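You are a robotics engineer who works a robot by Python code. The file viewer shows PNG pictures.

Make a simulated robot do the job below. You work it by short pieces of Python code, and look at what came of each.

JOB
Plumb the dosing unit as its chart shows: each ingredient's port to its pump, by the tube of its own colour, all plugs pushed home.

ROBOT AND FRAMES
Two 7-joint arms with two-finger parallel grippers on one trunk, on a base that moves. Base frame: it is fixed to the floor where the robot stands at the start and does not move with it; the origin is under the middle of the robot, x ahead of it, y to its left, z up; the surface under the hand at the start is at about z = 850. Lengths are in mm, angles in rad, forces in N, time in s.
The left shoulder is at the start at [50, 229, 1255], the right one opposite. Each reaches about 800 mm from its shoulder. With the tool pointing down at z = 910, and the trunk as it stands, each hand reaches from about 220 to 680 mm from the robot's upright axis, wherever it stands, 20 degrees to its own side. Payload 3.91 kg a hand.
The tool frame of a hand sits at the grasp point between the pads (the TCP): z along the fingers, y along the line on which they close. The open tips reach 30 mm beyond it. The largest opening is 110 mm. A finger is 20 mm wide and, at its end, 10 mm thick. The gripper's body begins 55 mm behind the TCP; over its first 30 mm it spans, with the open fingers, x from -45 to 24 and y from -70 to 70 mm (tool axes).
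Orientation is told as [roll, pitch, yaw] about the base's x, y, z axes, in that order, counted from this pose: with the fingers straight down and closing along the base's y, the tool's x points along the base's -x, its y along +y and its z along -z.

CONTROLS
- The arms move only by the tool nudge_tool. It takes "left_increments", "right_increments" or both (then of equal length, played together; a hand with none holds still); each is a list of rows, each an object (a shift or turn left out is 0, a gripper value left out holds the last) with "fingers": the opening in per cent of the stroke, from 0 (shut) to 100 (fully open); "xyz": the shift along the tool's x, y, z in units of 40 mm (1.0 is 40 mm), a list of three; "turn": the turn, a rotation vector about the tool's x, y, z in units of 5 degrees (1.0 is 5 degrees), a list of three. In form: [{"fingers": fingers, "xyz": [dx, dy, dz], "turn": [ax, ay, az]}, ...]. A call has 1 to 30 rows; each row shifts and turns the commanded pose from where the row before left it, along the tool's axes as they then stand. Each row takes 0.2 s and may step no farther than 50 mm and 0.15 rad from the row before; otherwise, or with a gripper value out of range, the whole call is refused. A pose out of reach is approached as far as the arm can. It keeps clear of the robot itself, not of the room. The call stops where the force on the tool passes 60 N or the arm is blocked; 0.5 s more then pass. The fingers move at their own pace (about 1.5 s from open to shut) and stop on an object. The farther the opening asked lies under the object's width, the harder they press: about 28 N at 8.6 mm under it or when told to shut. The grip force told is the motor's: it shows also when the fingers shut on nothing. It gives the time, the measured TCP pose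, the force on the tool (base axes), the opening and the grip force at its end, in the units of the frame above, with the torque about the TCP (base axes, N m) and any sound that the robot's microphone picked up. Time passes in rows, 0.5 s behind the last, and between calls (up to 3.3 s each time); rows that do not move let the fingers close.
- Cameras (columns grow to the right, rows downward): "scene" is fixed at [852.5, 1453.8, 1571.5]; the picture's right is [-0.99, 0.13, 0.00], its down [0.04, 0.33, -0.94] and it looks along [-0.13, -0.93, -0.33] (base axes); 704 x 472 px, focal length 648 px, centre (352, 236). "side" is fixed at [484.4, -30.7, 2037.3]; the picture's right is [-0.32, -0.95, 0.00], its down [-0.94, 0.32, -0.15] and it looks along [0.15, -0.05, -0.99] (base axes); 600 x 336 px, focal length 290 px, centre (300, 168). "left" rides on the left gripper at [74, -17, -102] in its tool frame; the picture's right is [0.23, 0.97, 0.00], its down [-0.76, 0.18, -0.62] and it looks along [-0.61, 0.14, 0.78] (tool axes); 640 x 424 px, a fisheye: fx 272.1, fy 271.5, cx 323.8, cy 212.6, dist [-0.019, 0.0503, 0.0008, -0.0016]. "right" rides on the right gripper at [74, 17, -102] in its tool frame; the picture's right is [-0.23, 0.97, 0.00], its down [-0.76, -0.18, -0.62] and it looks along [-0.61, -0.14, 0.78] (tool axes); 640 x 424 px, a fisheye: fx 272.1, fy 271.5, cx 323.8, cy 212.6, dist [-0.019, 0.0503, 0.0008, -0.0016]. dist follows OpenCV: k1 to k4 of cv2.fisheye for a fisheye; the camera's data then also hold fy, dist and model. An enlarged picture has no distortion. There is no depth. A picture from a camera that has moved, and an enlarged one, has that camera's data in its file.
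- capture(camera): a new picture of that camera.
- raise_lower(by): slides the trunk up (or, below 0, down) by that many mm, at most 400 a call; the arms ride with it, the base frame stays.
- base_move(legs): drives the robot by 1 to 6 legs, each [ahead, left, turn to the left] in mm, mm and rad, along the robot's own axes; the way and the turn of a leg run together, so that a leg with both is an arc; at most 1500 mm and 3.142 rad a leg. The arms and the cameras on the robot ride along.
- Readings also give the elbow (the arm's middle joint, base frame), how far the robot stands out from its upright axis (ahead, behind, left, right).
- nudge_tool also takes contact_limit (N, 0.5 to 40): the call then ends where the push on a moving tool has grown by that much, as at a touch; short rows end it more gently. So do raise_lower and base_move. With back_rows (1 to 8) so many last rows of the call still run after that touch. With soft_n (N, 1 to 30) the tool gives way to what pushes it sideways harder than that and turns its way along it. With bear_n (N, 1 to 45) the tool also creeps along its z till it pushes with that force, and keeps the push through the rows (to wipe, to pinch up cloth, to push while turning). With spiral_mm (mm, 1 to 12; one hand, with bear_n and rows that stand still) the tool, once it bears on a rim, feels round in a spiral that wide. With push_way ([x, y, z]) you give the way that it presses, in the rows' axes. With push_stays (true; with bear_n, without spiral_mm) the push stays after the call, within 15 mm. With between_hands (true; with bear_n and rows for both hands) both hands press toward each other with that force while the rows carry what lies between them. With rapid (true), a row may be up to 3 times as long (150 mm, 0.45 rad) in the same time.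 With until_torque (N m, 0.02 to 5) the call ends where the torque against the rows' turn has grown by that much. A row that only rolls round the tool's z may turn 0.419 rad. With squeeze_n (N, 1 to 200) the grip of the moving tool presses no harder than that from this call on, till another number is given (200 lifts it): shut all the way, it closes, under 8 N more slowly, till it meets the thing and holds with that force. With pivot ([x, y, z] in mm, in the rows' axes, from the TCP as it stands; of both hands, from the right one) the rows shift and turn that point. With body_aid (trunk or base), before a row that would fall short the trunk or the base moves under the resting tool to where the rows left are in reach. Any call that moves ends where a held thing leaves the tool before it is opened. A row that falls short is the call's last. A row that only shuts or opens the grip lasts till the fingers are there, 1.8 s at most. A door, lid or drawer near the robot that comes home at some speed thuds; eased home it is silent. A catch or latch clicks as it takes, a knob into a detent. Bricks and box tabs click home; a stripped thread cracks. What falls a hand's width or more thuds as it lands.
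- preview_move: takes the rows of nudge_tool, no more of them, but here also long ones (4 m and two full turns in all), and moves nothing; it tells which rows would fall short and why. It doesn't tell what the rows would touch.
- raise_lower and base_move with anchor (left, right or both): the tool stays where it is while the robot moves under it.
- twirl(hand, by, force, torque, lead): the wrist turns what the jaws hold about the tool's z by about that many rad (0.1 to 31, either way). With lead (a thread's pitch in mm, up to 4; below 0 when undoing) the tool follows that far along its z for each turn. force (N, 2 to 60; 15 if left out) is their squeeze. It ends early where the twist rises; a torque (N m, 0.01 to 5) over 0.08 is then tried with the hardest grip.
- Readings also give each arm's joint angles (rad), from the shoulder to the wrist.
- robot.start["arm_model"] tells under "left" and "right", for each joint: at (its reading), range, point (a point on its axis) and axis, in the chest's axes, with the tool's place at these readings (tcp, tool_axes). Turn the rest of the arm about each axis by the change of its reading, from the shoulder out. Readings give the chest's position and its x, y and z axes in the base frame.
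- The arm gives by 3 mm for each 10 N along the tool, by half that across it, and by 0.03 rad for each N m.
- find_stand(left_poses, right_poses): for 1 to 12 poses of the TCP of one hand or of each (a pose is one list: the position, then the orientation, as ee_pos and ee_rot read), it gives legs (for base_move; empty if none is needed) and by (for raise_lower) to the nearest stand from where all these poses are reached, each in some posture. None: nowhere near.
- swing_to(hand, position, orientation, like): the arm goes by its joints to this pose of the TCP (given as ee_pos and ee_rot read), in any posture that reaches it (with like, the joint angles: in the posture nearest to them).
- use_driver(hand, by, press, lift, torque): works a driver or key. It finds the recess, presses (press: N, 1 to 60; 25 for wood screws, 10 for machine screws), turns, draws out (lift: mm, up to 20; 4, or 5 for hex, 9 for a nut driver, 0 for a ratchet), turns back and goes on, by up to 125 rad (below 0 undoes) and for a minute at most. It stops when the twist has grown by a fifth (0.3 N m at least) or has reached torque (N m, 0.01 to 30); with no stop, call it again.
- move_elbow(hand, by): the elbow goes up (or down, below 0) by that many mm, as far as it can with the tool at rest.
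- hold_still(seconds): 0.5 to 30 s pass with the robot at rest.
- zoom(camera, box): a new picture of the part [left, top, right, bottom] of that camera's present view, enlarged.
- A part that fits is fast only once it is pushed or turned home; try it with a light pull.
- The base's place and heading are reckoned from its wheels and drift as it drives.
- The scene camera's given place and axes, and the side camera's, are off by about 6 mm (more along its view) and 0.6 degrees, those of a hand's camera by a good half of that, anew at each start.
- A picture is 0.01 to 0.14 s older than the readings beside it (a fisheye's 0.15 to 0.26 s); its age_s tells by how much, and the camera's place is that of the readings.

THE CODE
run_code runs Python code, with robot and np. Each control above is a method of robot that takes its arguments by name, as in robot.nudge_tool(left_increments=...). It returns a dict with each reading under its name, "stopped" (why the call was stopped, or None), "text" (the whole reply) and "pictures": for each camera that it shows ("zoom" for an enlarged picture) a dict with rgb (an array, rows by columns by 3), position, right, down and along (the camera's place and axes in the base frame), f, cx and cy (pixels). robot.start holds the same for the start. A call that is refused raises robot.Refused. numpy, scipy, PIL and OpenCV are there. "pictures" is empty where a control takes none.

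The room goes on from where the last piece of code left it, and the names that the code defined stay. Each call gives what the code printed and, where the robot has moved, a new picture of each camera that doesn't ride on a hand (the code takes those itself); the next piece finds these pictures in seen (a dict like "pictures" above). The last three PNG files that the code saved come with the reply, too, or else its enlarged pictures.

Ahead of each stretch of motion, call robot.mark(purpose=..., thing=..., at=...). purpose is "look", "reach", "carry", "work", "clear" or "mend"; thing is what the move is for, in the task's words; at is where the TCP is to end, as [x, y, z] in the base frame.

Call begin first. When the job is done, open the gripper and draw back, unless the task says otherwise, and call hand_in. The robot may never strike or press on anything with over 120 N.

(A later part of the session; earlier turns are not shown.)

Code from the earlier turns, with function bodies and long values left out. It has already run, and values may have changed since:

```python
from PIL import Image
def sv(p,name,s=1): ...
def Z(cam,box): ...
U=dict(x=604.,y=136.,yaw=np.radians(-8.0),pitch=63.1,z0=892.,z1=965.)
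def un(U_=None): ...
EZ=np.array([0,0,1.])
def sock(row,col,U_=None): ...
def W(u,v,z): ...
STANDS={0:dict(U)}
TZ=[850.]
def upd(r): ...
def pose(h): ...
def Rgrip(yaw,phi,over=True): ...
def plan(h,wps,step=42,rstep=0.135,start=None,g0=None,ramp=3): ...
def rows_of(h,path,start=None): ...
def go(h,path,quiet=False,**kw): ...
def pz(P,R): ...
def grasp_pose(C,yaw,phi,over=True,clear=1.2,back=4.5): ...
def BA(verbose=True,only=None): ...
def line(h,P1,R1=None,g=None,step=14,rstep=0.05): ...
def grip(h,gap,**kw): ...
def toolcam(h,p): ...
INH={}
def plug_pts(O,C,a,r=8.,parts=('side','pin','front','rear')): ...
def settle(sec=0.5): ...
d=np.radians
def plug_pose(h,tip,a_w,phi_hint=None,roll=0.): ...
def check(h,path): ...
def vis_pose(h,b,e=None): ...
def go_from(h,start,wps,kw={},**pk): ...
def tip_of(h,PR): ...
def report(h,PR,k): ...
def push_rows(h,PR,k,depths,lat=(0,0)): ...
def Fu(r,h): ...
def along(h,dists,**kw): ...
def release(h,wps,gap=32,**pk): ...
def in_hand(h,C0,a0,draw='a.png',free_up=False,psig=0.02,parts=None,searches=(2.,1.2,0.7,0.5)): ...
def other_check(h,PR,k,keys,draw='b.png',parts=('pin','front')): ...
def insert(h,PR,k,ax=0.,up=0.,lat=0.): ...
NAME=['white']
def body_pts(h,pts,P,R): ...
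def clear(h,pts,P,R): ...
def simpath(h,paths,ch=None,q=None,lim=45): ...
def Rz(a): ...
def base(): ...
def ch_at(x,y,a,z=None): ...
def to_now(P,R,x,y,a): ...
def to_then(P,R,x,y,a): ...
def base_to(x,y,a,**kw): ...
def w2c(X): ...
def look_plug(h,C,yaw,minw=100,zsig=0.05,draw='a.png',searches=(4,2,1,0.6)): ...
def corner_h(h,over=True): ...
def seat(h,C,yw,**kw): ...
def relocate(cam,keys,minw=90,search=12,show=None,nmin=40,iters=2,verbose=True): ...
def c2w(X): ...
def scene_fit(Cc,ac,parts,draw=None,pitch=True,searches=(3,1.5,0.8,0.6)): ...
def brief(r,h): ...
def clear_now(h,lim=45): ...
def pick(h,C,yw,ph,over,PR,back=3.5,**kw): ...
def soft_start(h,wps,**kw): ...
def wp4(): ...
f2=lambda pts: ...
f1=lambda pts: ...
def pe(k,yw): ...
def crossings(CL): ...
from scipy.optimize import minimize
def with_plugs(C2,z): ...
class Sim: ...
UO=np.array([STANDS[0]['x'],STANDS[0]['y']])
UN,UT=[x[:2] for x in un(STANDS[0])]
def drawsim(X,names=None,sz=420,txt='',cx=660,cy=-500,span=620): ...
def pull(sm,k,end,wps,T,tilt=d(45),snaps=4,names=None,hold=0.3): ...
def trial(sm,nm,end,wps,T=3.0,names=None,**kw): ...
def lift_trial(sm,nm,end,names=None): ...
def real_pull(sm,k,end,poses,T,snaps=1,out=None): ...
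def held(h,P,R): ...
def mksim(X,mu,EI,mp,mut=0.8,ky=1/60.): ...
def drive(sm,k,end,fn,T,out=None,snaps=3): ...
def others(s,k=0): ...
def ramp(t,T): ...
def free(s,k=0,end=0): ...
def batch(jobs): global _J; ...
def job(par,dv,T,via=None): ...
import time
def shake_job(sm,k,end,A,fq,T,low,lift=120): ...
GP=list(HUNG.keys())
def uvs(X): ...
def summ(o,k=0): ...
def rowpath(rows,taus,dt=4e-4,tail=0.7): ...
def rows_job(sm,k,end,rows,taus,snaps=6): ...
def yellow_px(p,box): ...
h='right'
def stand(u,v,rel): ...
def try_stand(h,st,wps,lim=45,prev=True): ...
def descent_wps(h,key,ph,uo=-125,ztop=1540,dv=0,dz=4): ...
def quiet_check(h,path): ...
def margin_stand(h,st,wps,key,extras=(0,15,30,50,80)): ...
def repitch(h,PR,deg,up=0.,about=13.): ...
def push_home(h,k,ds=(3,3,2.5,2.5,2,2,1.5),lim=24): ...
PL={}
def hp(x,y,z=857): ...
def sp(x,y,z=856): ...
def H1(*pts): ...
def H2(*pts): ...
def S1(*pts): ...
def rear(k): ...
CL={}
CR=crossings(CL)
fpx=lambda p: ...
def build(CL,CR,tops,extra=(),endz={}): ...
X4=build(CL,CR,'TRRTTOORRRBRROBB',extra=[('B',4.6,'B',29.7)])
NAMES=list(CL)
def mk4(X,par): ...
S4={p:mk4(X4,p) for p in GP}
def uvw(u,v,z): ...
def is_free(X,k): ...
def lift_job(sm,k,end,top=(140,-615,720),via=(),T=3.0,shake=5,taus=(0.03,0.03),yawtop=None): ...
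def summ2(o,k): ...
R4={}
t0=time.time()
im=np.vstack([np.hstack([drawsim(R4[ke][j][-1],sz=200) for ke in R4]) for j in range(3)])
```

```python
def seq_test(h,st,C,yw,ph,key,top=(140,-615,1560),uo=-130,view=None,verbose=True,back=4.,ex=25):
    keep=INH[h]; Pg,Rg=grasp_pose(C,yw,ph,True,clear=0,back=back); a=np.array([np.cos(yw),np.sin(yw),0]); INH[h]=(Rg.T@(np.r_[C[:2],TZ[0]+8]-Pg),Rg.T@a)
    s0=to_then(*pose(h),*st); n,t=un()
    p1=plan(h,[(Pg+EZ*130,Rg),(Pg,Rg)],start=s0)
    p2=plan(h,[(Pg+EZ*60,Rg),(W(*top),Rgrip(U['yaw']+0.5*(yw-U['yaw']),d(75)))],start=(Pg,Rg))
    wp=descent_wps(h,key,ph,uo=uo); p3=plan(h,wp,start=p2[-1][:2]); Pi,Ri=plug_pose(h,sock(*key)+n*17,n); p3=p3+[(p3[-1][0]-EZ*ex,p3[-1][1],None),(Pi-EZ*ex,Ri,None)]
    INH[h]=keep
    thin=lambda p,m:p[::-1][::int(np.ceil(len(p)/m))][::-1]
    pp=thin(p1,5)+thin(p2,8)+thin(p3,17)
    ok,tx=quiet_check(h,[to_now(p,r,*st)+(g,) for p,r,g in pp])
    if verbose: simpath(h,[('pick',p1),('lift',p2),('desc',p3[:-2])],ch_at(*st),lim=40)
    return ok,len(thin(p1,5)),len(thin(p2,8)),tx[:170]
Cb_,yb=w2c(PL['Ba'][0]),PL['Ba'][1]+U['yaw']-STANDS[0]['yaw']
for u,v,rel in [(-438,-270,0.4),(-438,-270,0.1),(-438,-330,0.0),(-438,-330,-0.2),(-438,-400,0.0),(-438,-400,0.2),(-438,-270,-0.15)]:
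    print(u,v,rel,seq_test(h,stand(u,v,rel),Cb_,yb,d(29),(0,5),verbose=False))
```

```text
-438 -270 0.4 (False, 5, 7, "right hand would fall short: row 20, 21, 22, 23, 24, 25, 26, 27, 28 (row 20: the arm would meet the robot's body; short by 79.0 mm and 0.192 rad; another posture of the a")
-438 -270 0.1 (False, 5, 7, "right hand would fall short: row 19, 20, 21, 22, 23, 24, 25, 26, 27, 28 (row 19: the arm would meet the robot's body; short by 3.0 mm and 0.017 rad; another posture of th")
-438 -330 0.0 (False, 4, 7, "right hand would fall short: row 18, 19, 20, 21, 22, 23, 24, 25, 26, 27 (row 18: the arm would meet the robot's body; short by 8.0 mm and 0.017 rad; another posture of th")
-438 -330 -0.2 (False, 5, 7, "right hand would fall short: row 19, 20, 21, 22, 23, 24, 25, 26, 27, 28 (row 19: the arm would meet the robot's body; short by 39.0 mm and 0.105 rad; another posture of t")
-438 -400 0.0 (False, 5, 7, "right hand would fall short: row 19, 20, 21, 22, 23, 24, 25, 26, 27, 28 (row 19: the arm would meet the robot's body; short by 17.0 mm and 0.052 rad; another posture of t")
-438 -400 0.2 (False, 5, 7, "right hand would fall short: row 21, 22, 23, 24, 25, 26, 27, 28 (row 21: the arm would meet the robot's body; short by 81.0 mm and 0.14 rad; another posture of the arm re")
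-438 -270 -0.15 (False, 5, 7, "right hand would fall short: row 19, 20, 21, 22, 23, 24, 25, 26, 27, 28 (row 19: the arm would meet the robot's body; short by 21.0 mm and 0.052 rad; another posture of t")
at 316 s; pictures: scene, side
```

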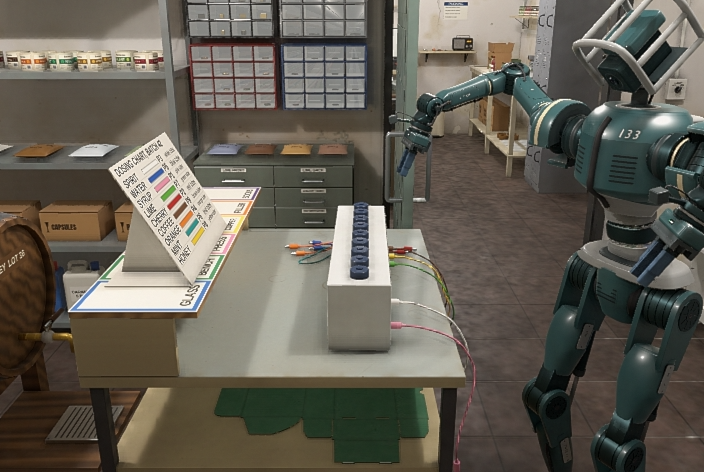

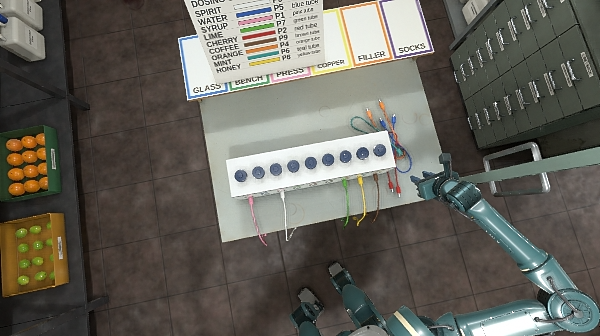

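```python
for u,v,rel in [(-580,-330,0.5),(-560,-330,0.5),(-560,-300,0.35),(-540,-300,0.2),(-540,-330,0.3),(-560,-400,0.5),(-520,-300,0.1),(-540,-254,0.35),(-560,-400,0.3),(-580,-400,0.7)]:
    print(u,v,rel,seq_test(h,stand(u,v,rel),Cb_,yb,d(29),(0,5),verbose=False))
```

```text
-580 -330 0.5 (True, 4, 7, 'every row is in reach')
-560 -330 0.5 (True, 4, 7, 'every row is in reach')
-560 -300 0.35 (True, 5, 7, 'every row is in reach')
-540 -300 0.2 (True, 5, 7, 'every row is in reach')
-540 -330 0.3 (True, 5, 7, 'every row is in reach')
-560 -400 0.5 (True, 4, 7, 'every row is in reach')
-520 -300 0.1 (True, 4, 7, 'every row is in reach')
-540 -254 0.35 (True, 4, 7, 'every row is in reach')
-560 -400 0.3 (True, 5, 7, 'every row is in reach')
-580 -400 0.7 (True, 4, 7, 'every row is in reach')
at 316 s; pictures: scene, side
```

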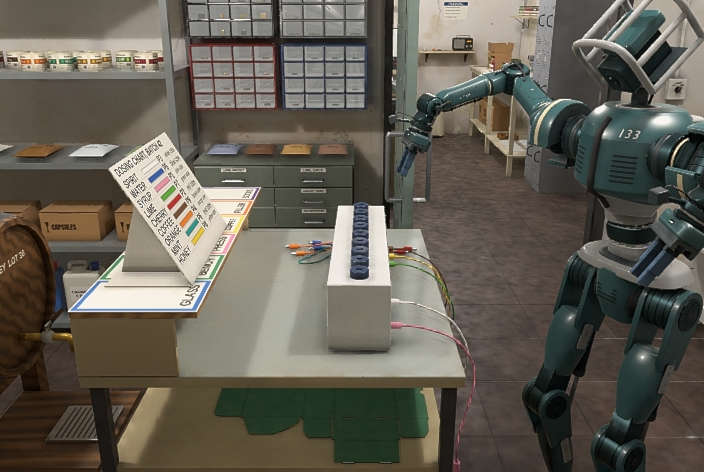

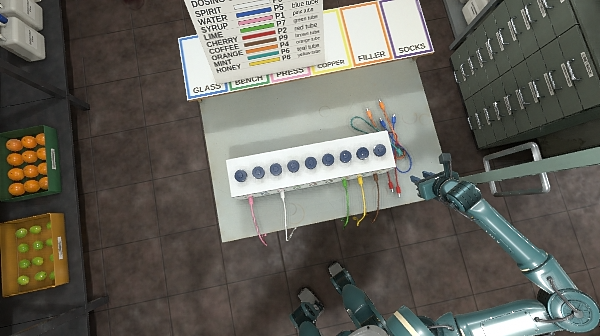

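```python
Co_,yo=w2c(PL['Oa'][0]),PL['Oa'][1]+U['yaw']-STANDS[0]['yaw']
for u,v,rel in [(-540,-330,0.45),(-530,-360,0.4),(-520,-380,0.35),(-540,-400,0.5),(-520,-340,0.3)]:
    st=stand(u,v,rel); o=[]
    for C_,y_,k_ in [(Cb_,yb,(0,5)),(Co_,yo,(0,4)),(Cb_,yb,(0,6)),(Cb_,yb,(0,2))]:
        r_=seq_test(h,st,C_,y_,d(29),k_,verbose=False); o.append('ok' if r_[0] else r_[3][28:110])
    print(u,v,rel,o)
```

```text
-540 -330 0.45 ['ok', ' row 5, 6 (row 5: the arm is stretched; short by 28.0 mm and 0.0 rad; another post', 'ok', 'ok']
-530 -360 0.4 ['ok', ' row 5 (row 5: joint 4 at its end (1 is at the shoulder); short by 9.0 mm and 0.0 ', 'ok', " row 17, 18 (row 17: the arm would meet the robot's body; short by 45.0 mm and 0.0"]
-520 -380 0.35 ['ok', 'ok', 'ok', " row 18, 19, 20, 21, 24 (row 18: the arm would meet the robot's body; short by 91."]
-540 -400 0.5 ['ok', 'ok', 'ok', " row 17, 18, 23 (row 17: the arm would meet the robot's body; short by 66.0 mm and"]
-520 -340 0.3 ['ok', ' row 5, 6 (row 5: the arm is stretched; short by 39.0 mm and 0.0 rad; another post', 'ok', " row 18, 19, 20 (row 18: the arm would meet the robot's body; short by 56.0 mm and"]
at 316 s; pictures: scene, side
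```

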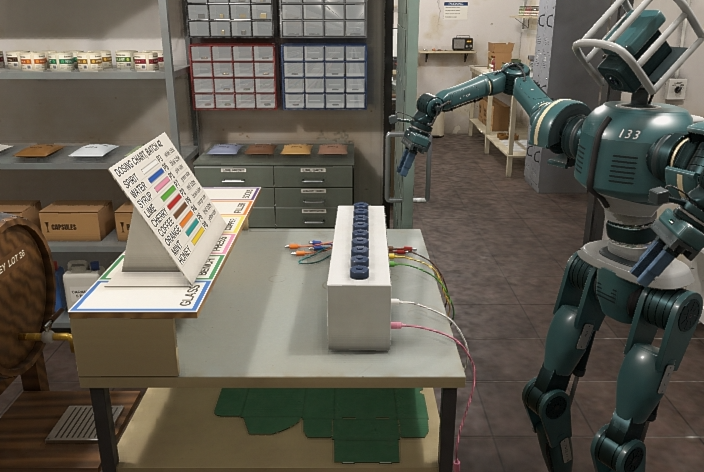

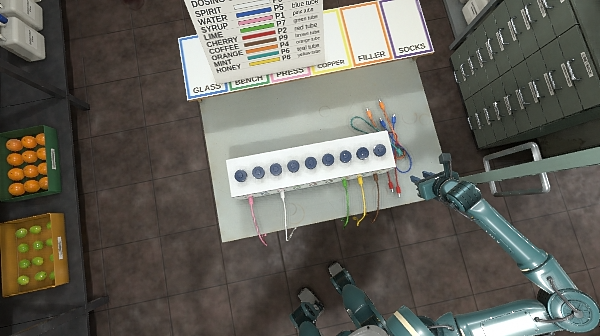

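```python
for u,v,rel in [(-535,-390,0.5),(-535,-385,0.55)]:
    st=stand(u,v,rel); print(u,v,rel)
    s0=to_then(*pose(h),*st); simpath(h,[('ride',[s0+(None,)])],ch_at(*st),lim=110)
    print(seq_test(h,st,Cb_,yb,d(29),(0,5),verbose=True))
    print(seq_test(h,st,Co_,yo,d(29),(0,4),verbose=False),seq_test(h,st,Cb_,yb,d(29),(0,6),verbose=False))
```

```text
-535 -390 0.5
ride 1 maxerr 0.0 end q [ 0.7   2.06 -0.86  1.94 -1.39  1.    0.35] margin [1.85 0.5  1.71 0.58 1.48 1.01 2.65] end elbow [ 171. -657. 1367.] 
    near: {'fore-door': 57, 'wrist-door': 99, 'body-door': 105}
pick 11 maxerr 0.0 end q [ 0.9   1.09 -1.26  1.13 -2.18  0.86  1.02] margin [1.59 0.55 1.31 0.6  0.65 0.62 1.98] end elbow [ 358. -572. 1163.] 
    near: {'finger-table': 0, 'body-unit': 19, 'wrist-unit': 26, 'finger-shelves': 29, 'fore-unit': 34, 'elbow-door': 35}
lift 19 maxerr 0.0 end q [ 2.36  1.08 -1.43  1.42 -2.31  1.52  0.63] margin [0.61 1.16 1.14 0.82 0.55 0.47 1.94] end elbow [ 342. -575. 1376.] 
    near: {'finger-table': 13, 'body-unit': 19, 'elbow-door': 31, 'wrist-unit': 33, 'upper-door': 39}
desc 29 maxerr 0.0 end q [ 1.4   0.38 -1.93  1.79 -2.3   1.43  2.1 ] margin [0.24 0.59 0.59 0.46 0.56 0.15 0.74] end elbow [ 449. -359. 1199.] 
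    near: {'finger-table': 37}
(True, 4, 7, 'every row is in reach')
(True, 5, 7, 'every row is in reach') (True, 4, 7, 'every row is in reach')
-535 -385 0.55
ride 1 maxerr 0.0 end q [ 0.7   2.06 -0.86  1.94 -1.39  1.    0.35] margin [1.85 0.5  1.71 0.58 1.48 1.01 2.65] end elbow [ 196. -643. 1367.] 
    near: {'fore-door': 70, 'elbow-door': 109}
pick 11 maxerr 0.0 end q [ 0.77  1.17 -1.12  1.18 -2.19  0.86  1.02] margin [1.56 0.54 1.44 0.61 0.66 0.7  1.98] end elbow [ 358. -572. 1164.] 
    near: {'finger-table': 0, 'body-unit': 19, 'wrist-unit': 26, 'finger-shelves': 29, 'fore-unit': 34, 'elbow-door': 36}
lift 19 maxerr 0.0 end q [ 2.36  1.14 -1.37  1.44 -2.35  1.56  0.59] margin [0.61 1.07 1.2  0.78 0.51 0.42 1.94] end elbow [ 356. -567. 1364.] 
    near: {'finger-table': 13, 'body-unit': 19, 'wrist-unit': 33, 'elbow-door': 35}
desc 29 maxerr 0.0 end q [ 1.38  0.46 -1.92  1.85 -2.32  1.46  2.13] margin [0.22 0.64 0.59 0.4  0.53 0.11 0.71] end elbow [ 460. -358. 1197.] 
    near: {'finger-table': 37}
(True, 4, 7, 'every row is in reach')
(True, 4, 7, 'every row is in reach') (True, 4, 7, 'every row is in reach')
at 316 s; pictures: scene, side
```

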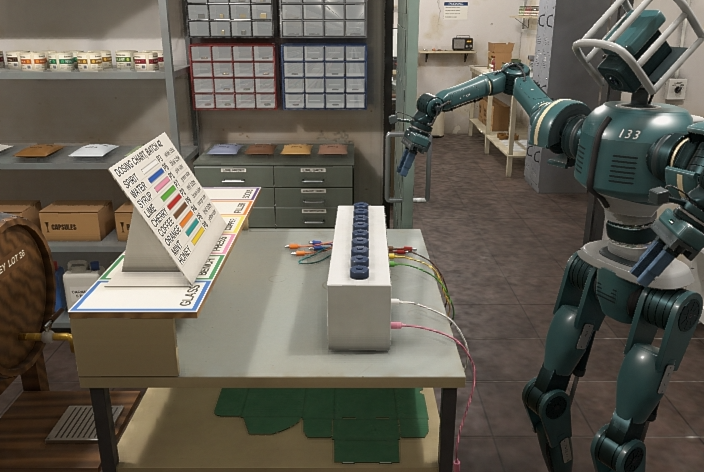

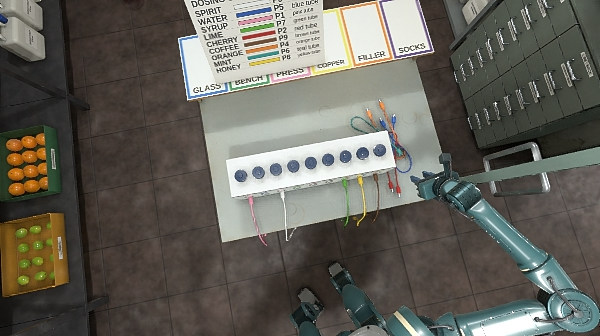

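```python
st=stand(-545,-325,0.47); ph=d(27)
r_=seq_test(h,st,Cb_,yb,ph,(0,5),verbose=True); print(r_); assert r_[0]
Pg,Rg=grasp_pose(Cb_,yb,ph,True,clear=0,back=4)
robot.mark(purpose='reach',thing='blue tube plug',at=[float(v) for v in Pg])
base_to(*st); 
a_=np.array([np.cos(yb),np.sin(yb),0])
path=plan(h,[(Pg+EZ*130-a_*10,Rg,23),(Pg+EZ*32,Rg,23)],step=38)
simpath(h,[('hover',path)],lim=60)
if check(h,path):
    go(h,path); settle(); clear_now(h,60)
    C,yw,PR=look_plug(h,c2w(Cb_)*0+Cb_,yb,minw=130,searches=(6,3,1.5,0.6)); print(C-Cb_,np.degrees(yw-yb))
```

```text
pick 11 maxerr 0.0 end q [ 0.91  1.07 -1.21  0.92 -2.    0.82  0.72] margin [1.61 0.55 1.36 0.61 0.74 0.64 2.29] end elbow [ 350. -511. 1160.] 
    near: {'finger-table': 0, 'body-unit': 22, 'wrist-unit': 29, 'finger-shelves': 29, 'fore-unit': 37}
lift 19 maxerr 0.0 end q [ 2.32  1.13 -1.34  1.32 -2.29  1.44  0.48] margin [0.65 1.13 1.22 0.93 0.57 0.55 2.16] end elbow [ 327. -528. 1363.] 
    near: {'finger-table': 13, 'body-unit': 22, 'wrist-unit': 36}
desc 29 maxerr 0.0 end q [ 1.35  0.58 -1.88  1.93 -2.36  1.42  2.01] margin [0.23 0.78 0.62 0.3  0.5  0.13 0.82] end elbow [ 435. -367. 1192.] 
    near: {'finger-table': 37}
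(True, 4, 7, 'every row is in reach')
base [18.1, -103.8, 0.325] stop None t 317.3 stands out [408.0, 295.0, 601.0, 606.0] L [260.4, 346.4, 1131.0] R [511.4, -520.5, 1131.1]
  > stops so far: 1
hover 11 maxerr 0.0 end q [ 0.9   1.13 -1.13  1.02 -2.03  0.9   0.73] margin [1.57 0.53 1.44 0.59 0.75 0.67 2.27] end elbow [ 343. -523. 1171.] 
    near: {'body-unit': 21, 'finger-table': 31, 'wrist-unit': 39, 'box-unit': 48, 'wrist-caps': 56, 'fore-unit': 57}
preview 11 rows: every row is in reach
 t 320.0 stop None pos [708.8, -526.3, 913.3] rot [0.003, 0.469, 2.746] F [0.1, -0.4, -0.2] gap 22.3 
  q [0.623, 1.005, -0.55, 1.018, -2.295, 1.059, 0.6] elbow [331.2, -513.8, 1125.6] chest z 1257.5
  err [ 0.56 -0.87  0.13] [-1.6  3.1  1.3]
  clearance {'body-unit': 23, 'finger-table': 32, 'wrist-unit': 40, 'box-unit': 50, 'wrist-caps': 57, 'fore-unit': 58}
plug [ 721.82 -527.77  857.89] yaw -23.4 inl 57 / 62
[1.11 2.91 0.12] -0.5754711988608618
at 321 s; pictures: scene, side, a.png
```

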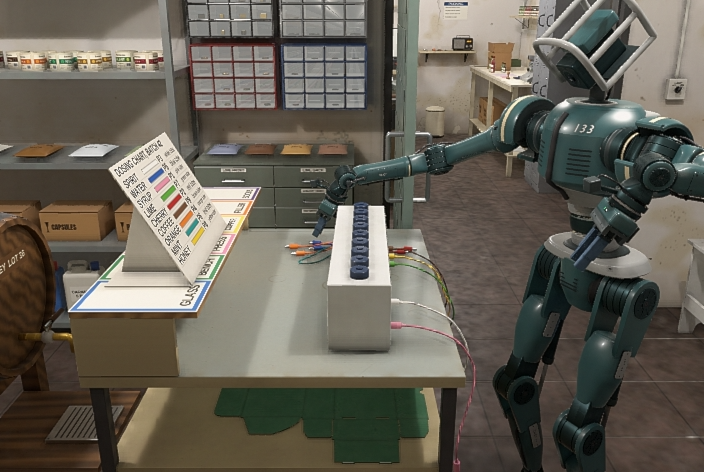

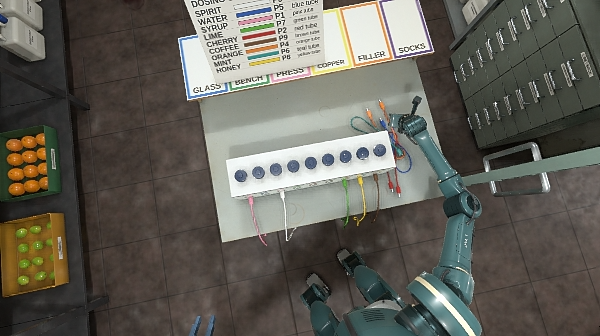

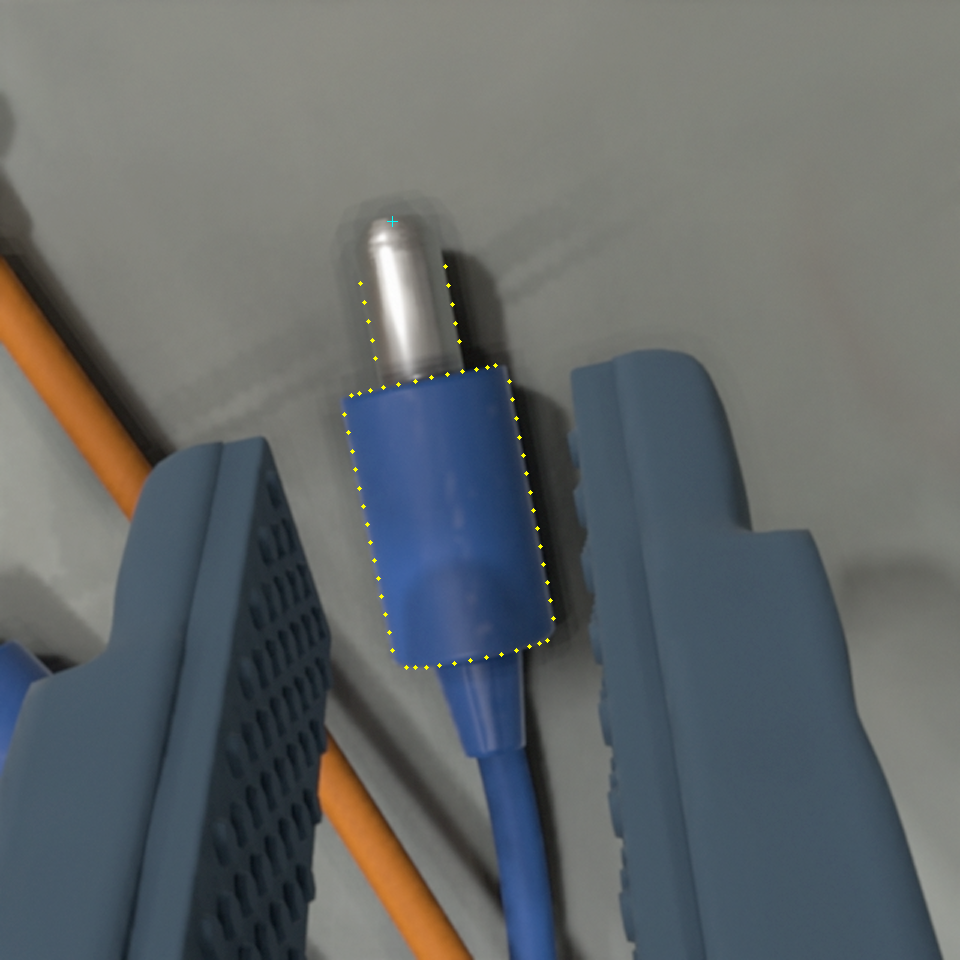

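```python
def pick2(h,C,yw,ph,over,PR,back=4.,slant=0.,lat=0.,**kw):
    Pg,Rg=grasp_pose(C,yw,ph,over,clear=0,back=back); z0=PR[0][2]-Pg[2]; a=np.array([np.cos(yw),np.sin(yw),0]); l_=np.cross(EZ,a)
    dzs=[x for x in np.arange(4,z0-2,4.4)[::-1]]+[2,0.7,-0.5,-1.7,-3]
    path=[(Pg+EZ*dz+l_*lat+a*slant*max(0,min(dz-2,(z0-dz)*0.8)),Rg,None) for dz in dzs]
    r=upd(robot.nudge_tool(**{h+'_increments':rows_of(h,path,PR)},contact_limit=2.5)); ch_=corner_h(h,over); print('touch',bool(r['stopped']),'corner height %.1f'%ch_,'vs plan',pose(h)[0]-Pg)
    if ch_>2.0: brief(r,h); return None
    grip(h,0); return seat(h,C,yw,**kw)
NAME[0]='blue'
print(pick2(h,C,yw,ph,True,PR,back=4,slant=0.45,lat=-1.0))
```

```text
touch True corner height 0.0 vs plan [-1.6  -2.1   0.03]
 t 323.8 stop None pos [707.8, -524.5, 881.2] rot [-0.007, 0.467, 2.731] F [0.0, 0.3, -0.2] gap 14.4 
  q [0.609, 0.955, -0.564, 0.944, -2.309, 0.99, 0.599] elbow [335.3, -500.0, 1111.4] chest z 1257.5
in hand [ 2.24  0.13 27.25] [0.89 0.   0.45] d(ax,lat,down) [0.1  0.13 0.  ] pitch,yaw deg [0.   0.25] inl 28 / 62
(array([ 2.24,  0.13, 27.25]), array([0.89, 0.  , 0.45]))
at 324 s; pictures: scene, side, a.png
```

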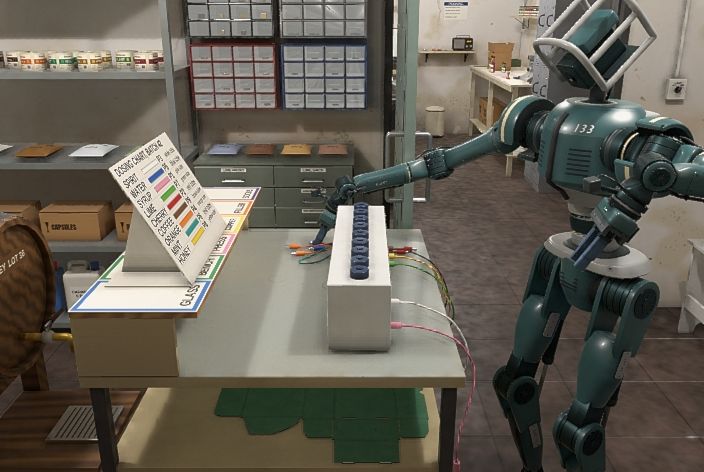

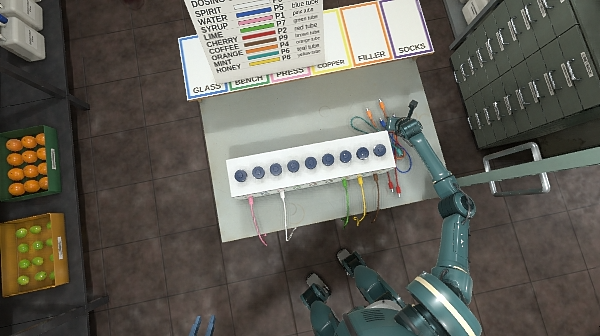

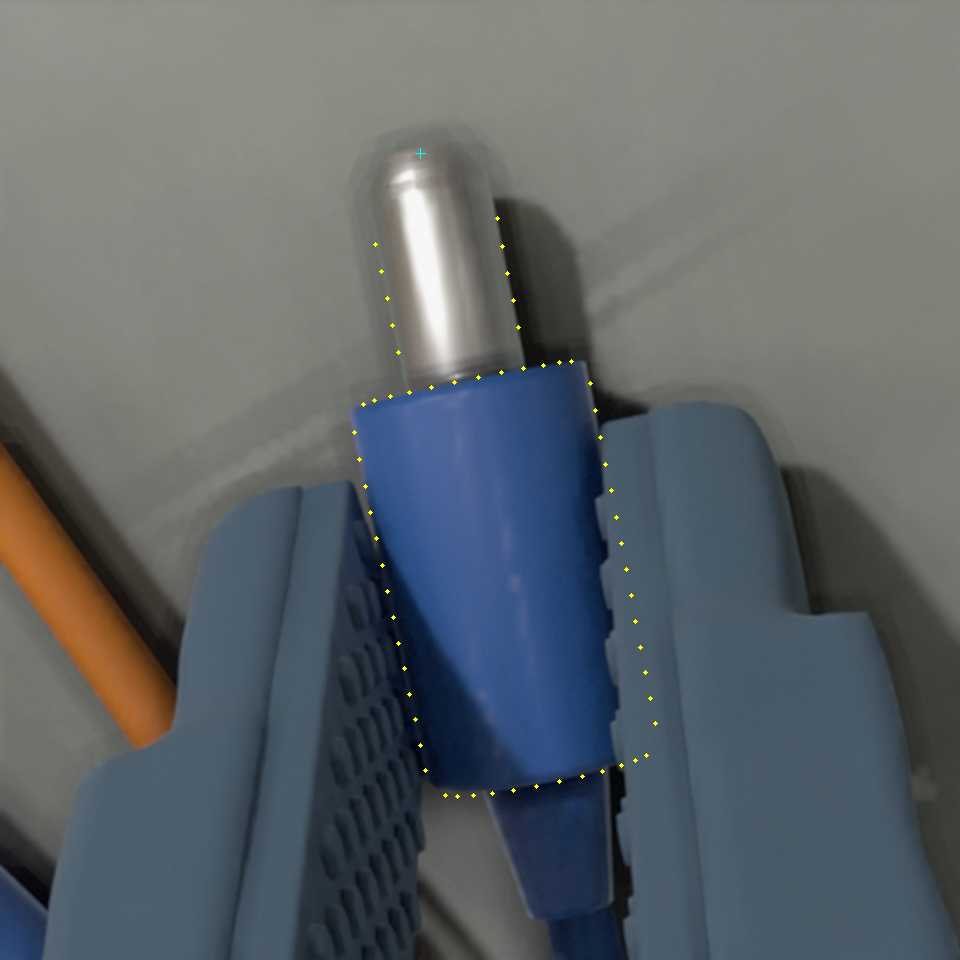

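```python
P,R=pose(h); Ptop=W(135,-612,1565); Rtop=Rgrip(U['yaw']+d(-5),d(72))
path=soft_start(h,[(P+EZ*70,R),(Ptop,Rtop)],step=44)
simpath(h,[('lift',path)],lim=70)
robot.mark(purpose='carry',thing='blue tube out of the heap',at=[float(v) for v in Ptop])
if check(h,path):
    go(h,path); clear_now(h,70)
    z1=Z('scene',[280,115,410,275]); sv(z1,'z1.png',1.3)
    z2=Z('side',[340,70,460,210]); sv(z2,'z2.png',1.8)
```

```text
lift 21 maxerr 0.0 end q [ 2.35  1.1  -1.34  1.28 -2.23  1.49  0.43] margin [0.61 1.13 1.23 0.92 0.62 0.5  2.18] end elbow [ 330. -524. 1371.] 
    near: {'finger-table': 1, 'body-unit': 21, 'wrist-unit': 30, 'finger-shelves': 31, 'fore-unit': 38, 'wrist-caps': 46, 'box-unit': 48, 'fore-caps': 54, 'finger-unit': 63, 'box-table': 64}
preview 21 rows: every row is in reach
 t 326.2 stop stopped in row 10 (right hand): the held thing left the tool; the commanded pose is now the measured one pos [705.0, -521.4, 1087.8] rot [-0.026, 0.648, 2.757] F [-0.4, 0.0, -0.1] gap 0.3 
  q [0.674, 1.264, -0.464, 1.426, -2.251, 1.246, 0.73] elbow [310.5, -556.9, 1186.3] chest z 1257.2
  err [  56.22  -34.54 -477.2 ] [ 199.6  575.6 -125.7]
  clearance {}
at 326 s; pictures: scene, side, z1.png, z2.png
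```

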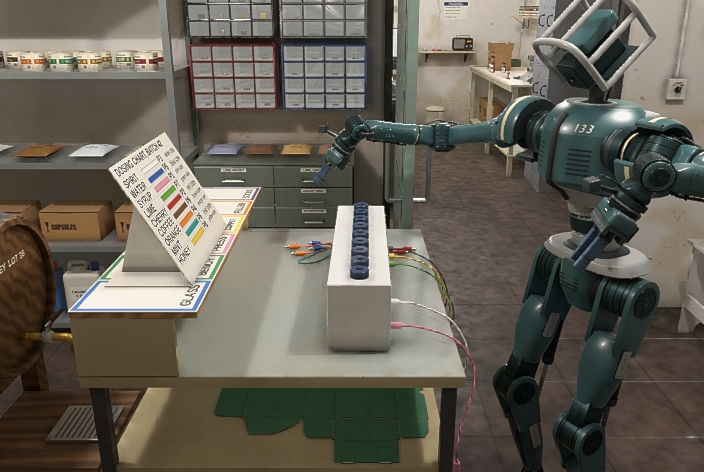

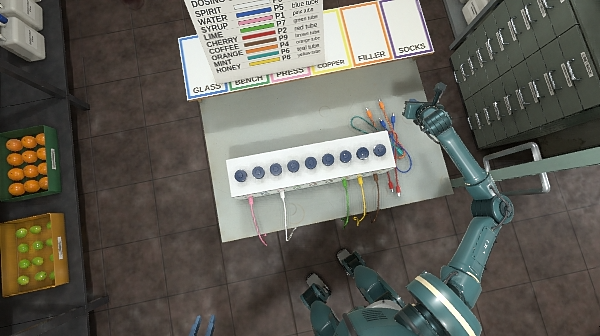

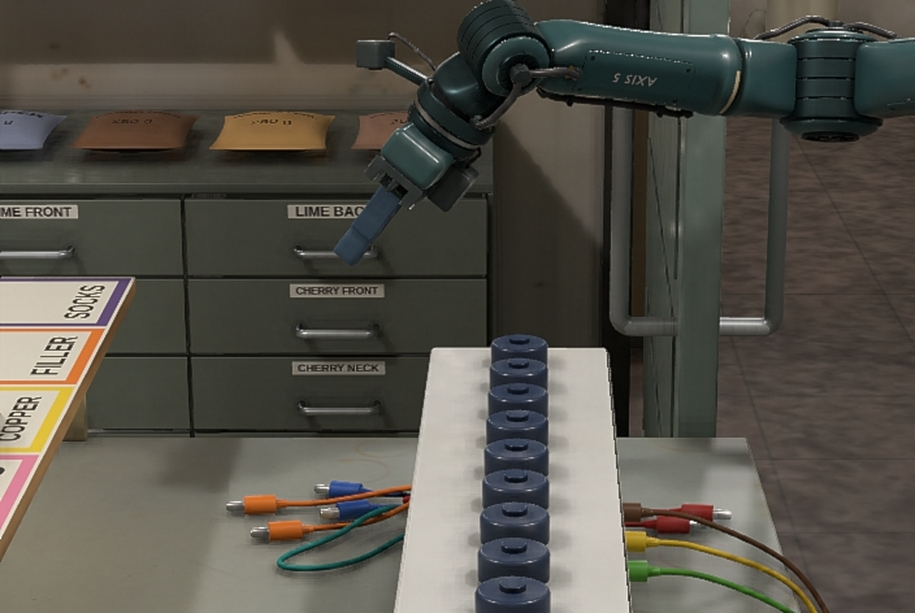

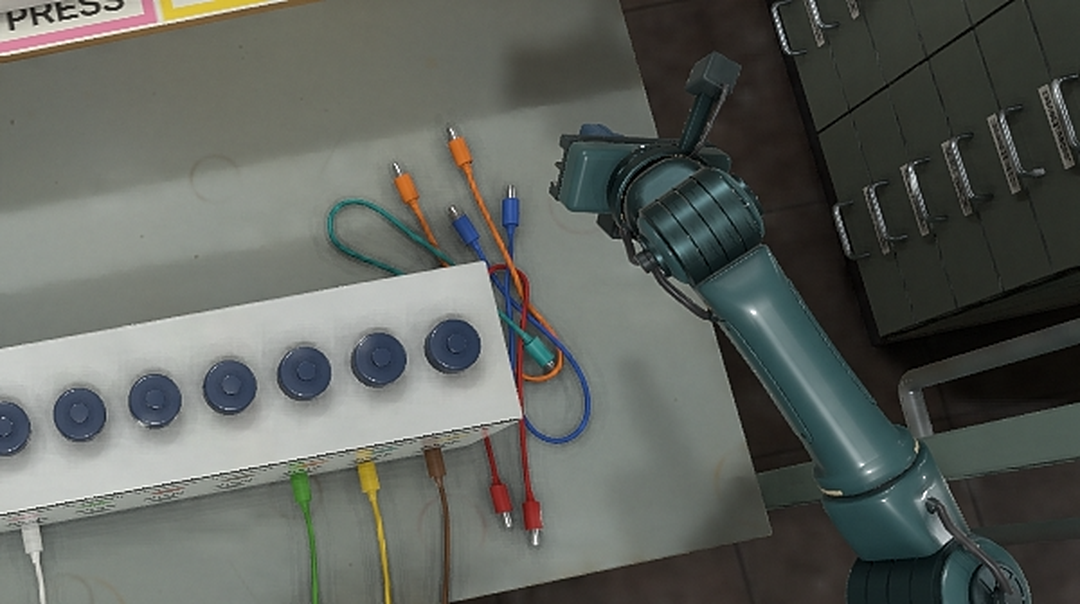

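```python
ph=d(24); Pg,Rg=grasp_pose(C,yw,ph,True,clear=0,back=1.5); a_=np.array([np.cos(yw),np.sin(yw),0])
print(Rg.T@(np.r_[C[:2],TZ[0]+8]-Pg))
robot.mark(purpose='mend',thing='blue tube plug, grip anew',at=[float(v) for v in Pg])
path=plan(h,[(Pg+EZ*28+a_*3,Rg,22.5)],step=38)
if check(h,path):
    go(h,path); settle(); C2,yw2,PR=look_plug(h,C,yw,minw=130,searches=(4,2,1,0.6)); print(C2-C,np.degrees(yw2-yw))
```

```text
[-0.56  0.   25.45]
preview 7 rows: every row is in reach
 t 328.1 stop None pos [714.3, -524.4, 909.0] rot [0.007, 0.417, 2.734] F [0.3, 0.9, 0.0] gap 22.9 
  q [0.7, 0.963, -0.585, 0.922, -2.274, 1.098, 0.552] elbow [347.2, -497.4, 1125.9] chest z 1256.6
  err [-1.24  0.65 -0.37] [-5.1  4.3 -2.1]
plug [ 724.99 -527.44  857.88] yaw -22.1 inl 49 / 56
[ 3.17  0.33 -0.01] 1.3040214032136952
at 329 s; pictures: scene, side, a.png
```

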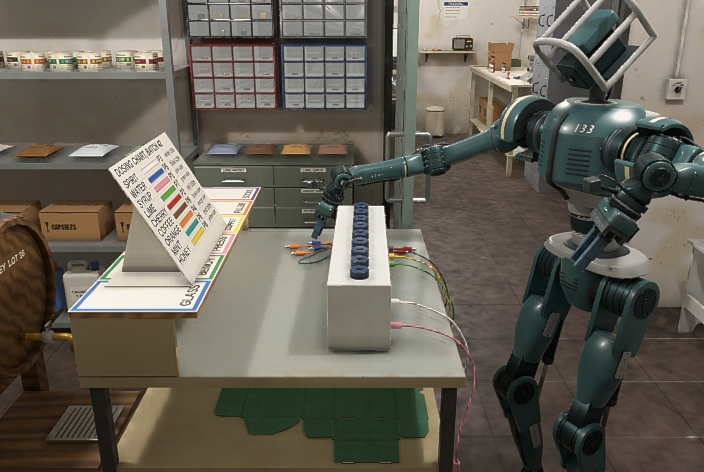

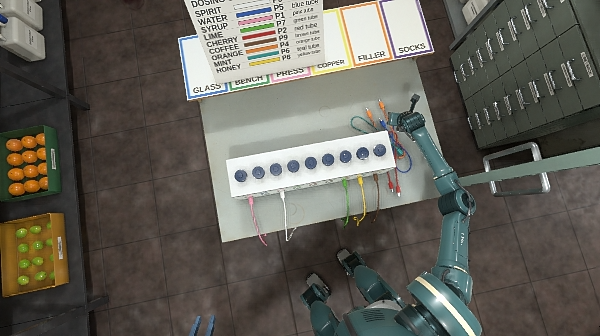

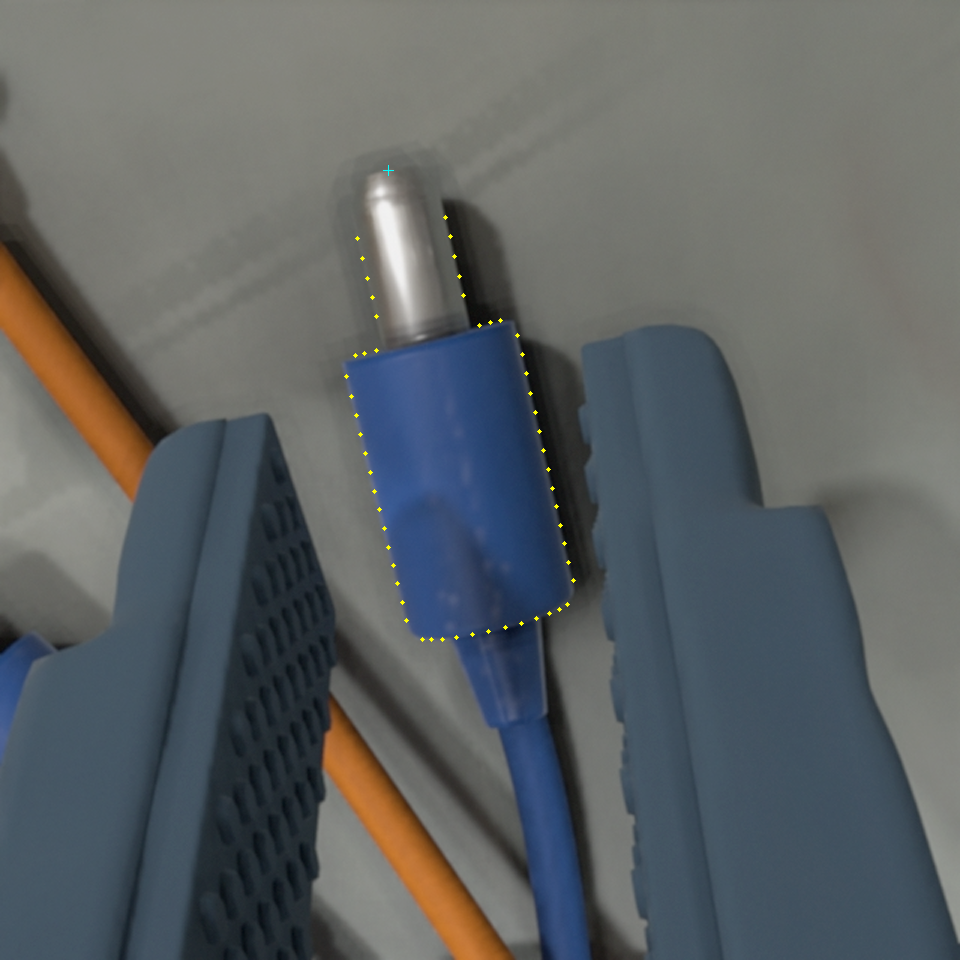

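```python
C,yw=C2,yw2
print(pick2(h,C,yw,ph,True,PR,back=1.3,slant=0.3,lat=-0.5))
```

```text
touch True corner height 0.9 vs plan [-1.76  0.21  0.93]
 t 331.8 stop None pos [714.3, -523.6, 882.3] rot [-0.005, 0.422, 2.754] F [-0.7, -0.4, 1.3] gap 14.3 
  q [0.691, 0.922, -0.593, 0.838, -2.265, 1.018, 0.496] elbow [351.3, -490.3, 1113.9] chest z 1256.6
in hand [-0.59 -0.06 26.49] [ 0.91 -0.    0.41] d(ax,lat,down) [-1.03 -0.06  0.  ] pitch,yaw deg [ 0.   -0.14] inl 24 / 56
(array([-0.59, -0.06, 26.49]), array([ 0.91, -0.  ,  0.41]))
at 332 s; pictures: scene, side, a.png
```

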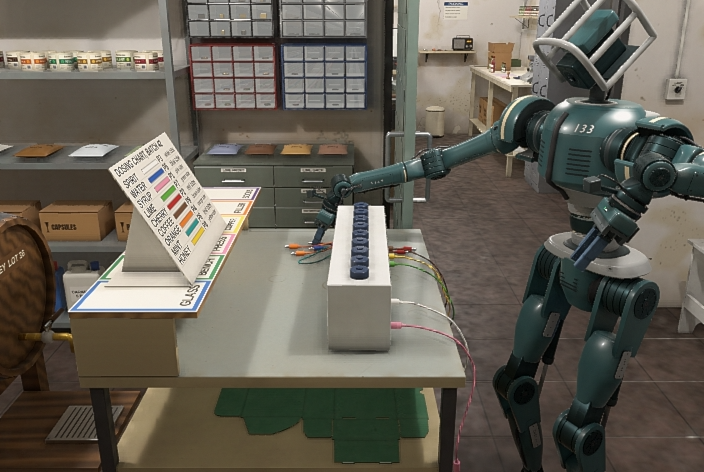

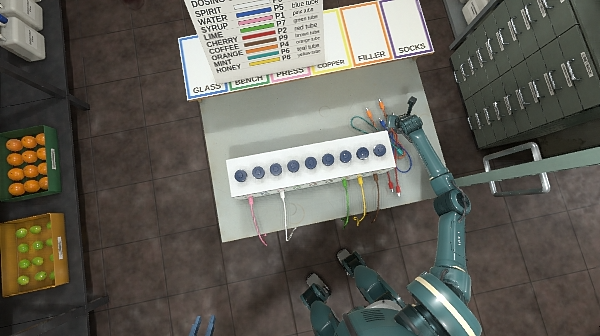

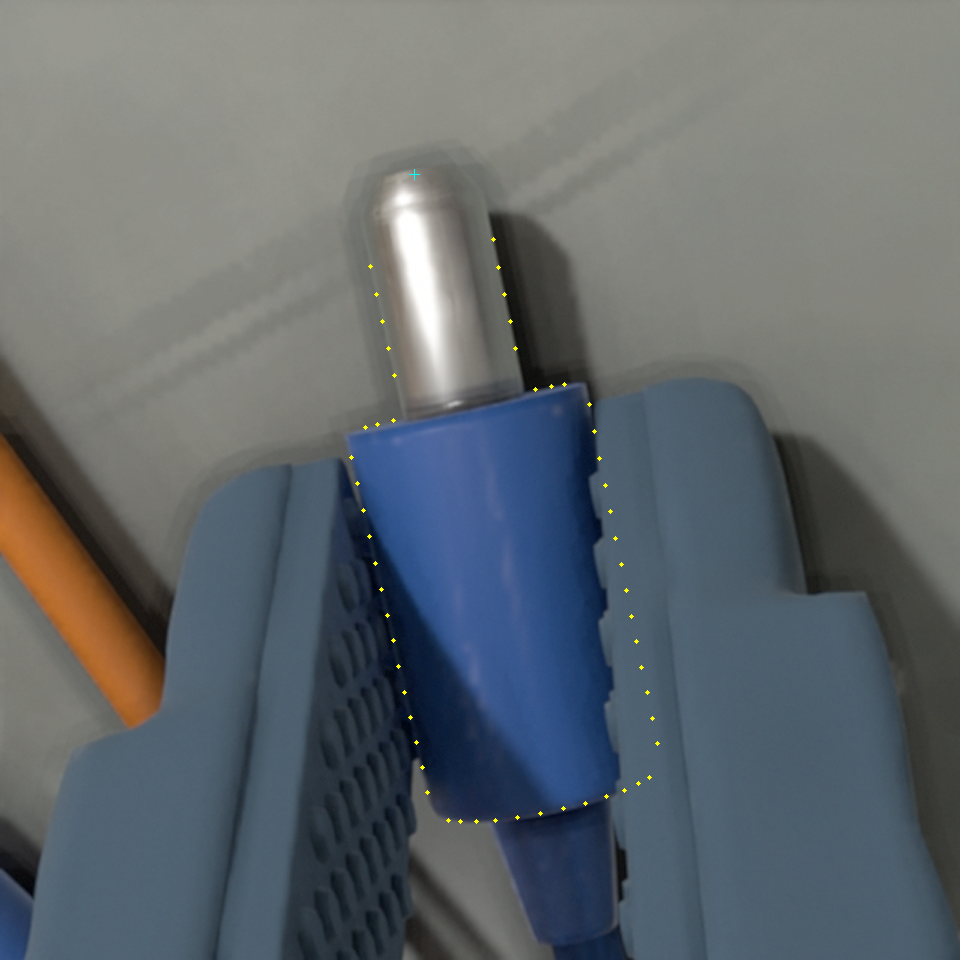

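```python
def safe_lift(h,wps,**kw):
    P,R=pose(h); pre=[(P+EZ*dz,R,None) for dz in (1.5,4,8,14,20)]
    r=go(h,pre,quiet=True); print('gap',r[h+'_finger_gap'],r['stopped'])
    if r['stopped'] or r[h+'_finger_gap']<13: return False
    C0,a0=INH[h]; in_hand(h,C0,a0,free_up=True,psig=0.08,draw='a.png'); print('moved',INH[h][0]-C0)
    return True
robot.mark(purpose='carry',thing='blue tube out of the heap',at=[float(v) for v in Ptop])
keepI=INH[h]; print(safe_lift(h,None))
z3=Z('scene',[295,222,340,258]); sv(z3,'z3.png',1.4)
```

```text
gap 14.3 None
in hand [-2.49 -0.91 29.56] [0.92 0.01 0.39] d(ax,lat,down) [-0.48 -0.85  3.58] pitch,yaw deg [-1.02  0.71] inl 28 / 56
moved [-1.91 -0.85  3.07]
True
at 333 s; pictures: scene, side, a.png, z3.png
```

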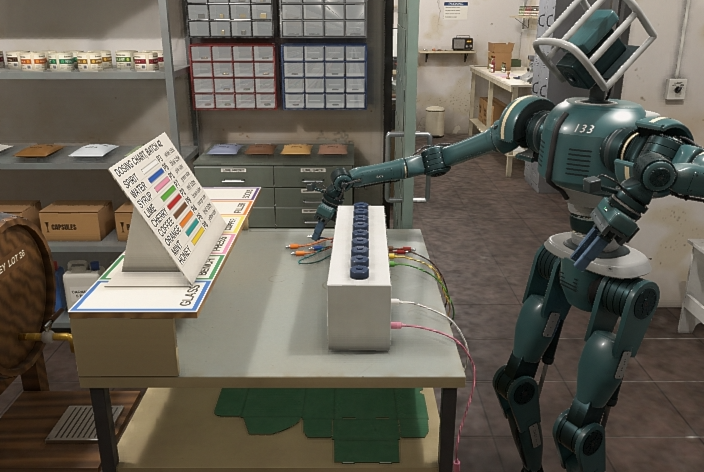

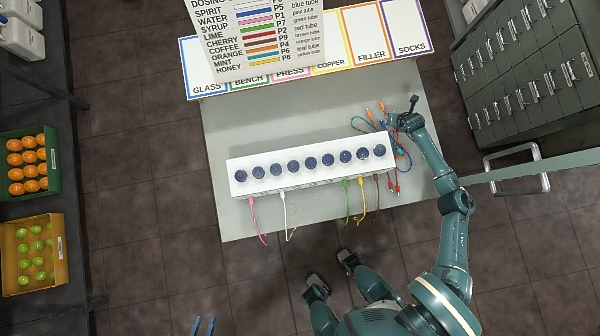

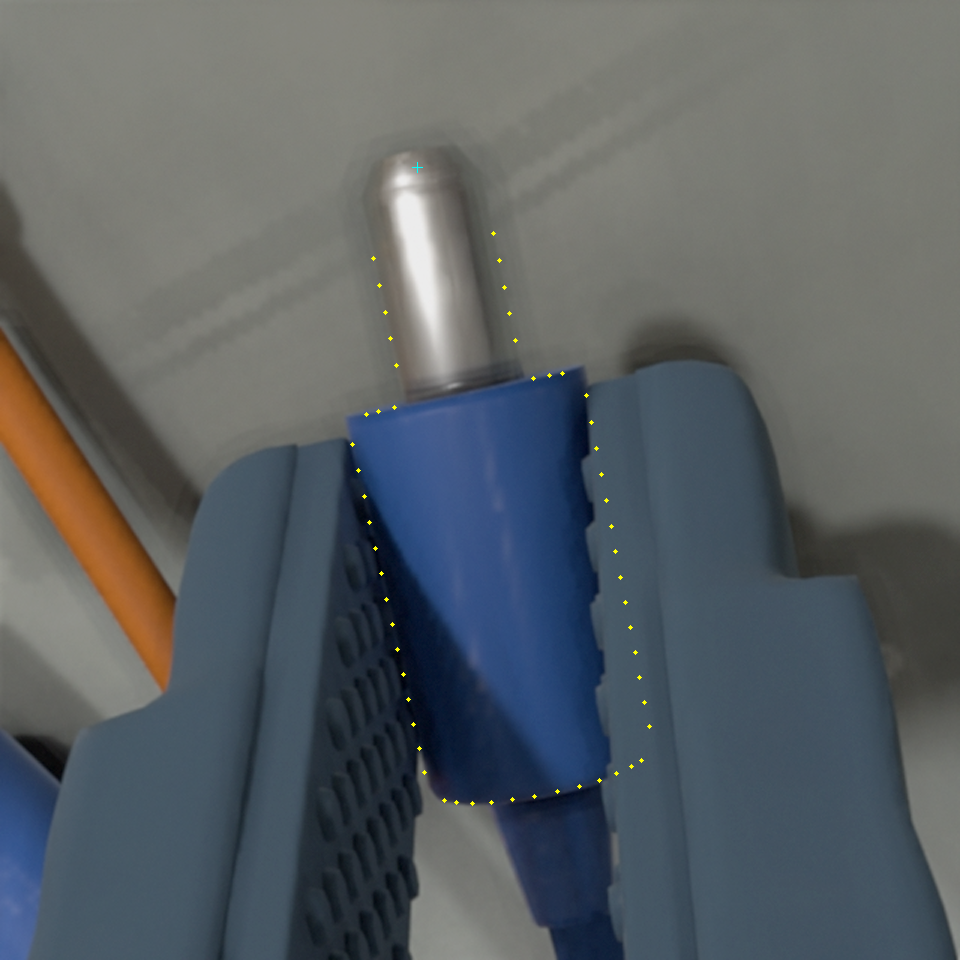

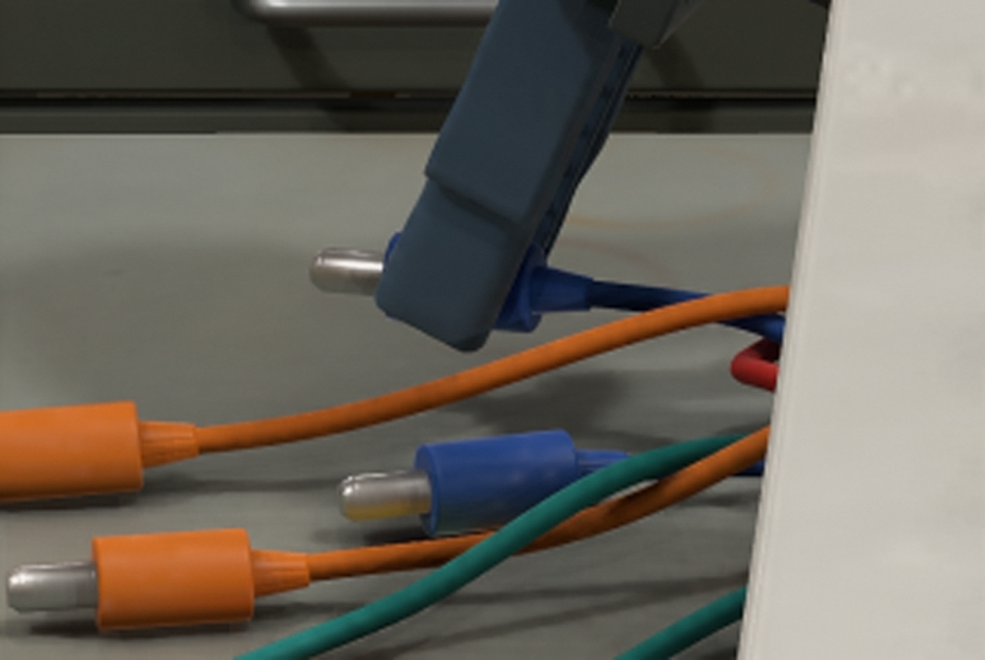

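```python
INH[h]=keepI; P,R=pose(h); Rtop=Rgrip(U['yaw']+d(-5),d(70))
path=plan(h,[(P+EZ*50,R),(Ptop,Rtop)],step=42,ramp=4)
if check(h,path):
    go(h,path); clear_now(h,70)
    z1=Z('scene',[280,115,410,275]); sv(z1,'z1.png',1.3)
    z2=Z('side',[340,70,460,210]); sv(z2,'z2.png',1.8)
```

```text
preview 19 rows: every row is in reach
 t 337.6 stop None pos [651.3, -485.3, 1565.7] rot [-0.008, 1.219, 2.899] F [-0.2, 0.6, -0.6] gap 14.3 
  q [1.998, 0.96, -0.71, 1.237, -2.543, 1.672, 0.257] elbow [376.8, -486.4, 1349.7] chest z 1259.3
  err [2.52 1.56 0.7 ] [ 3.3  2.  -2.5]
  clearance {}
at 338 s; pictures: scene, side, z1.png, z2.png
```

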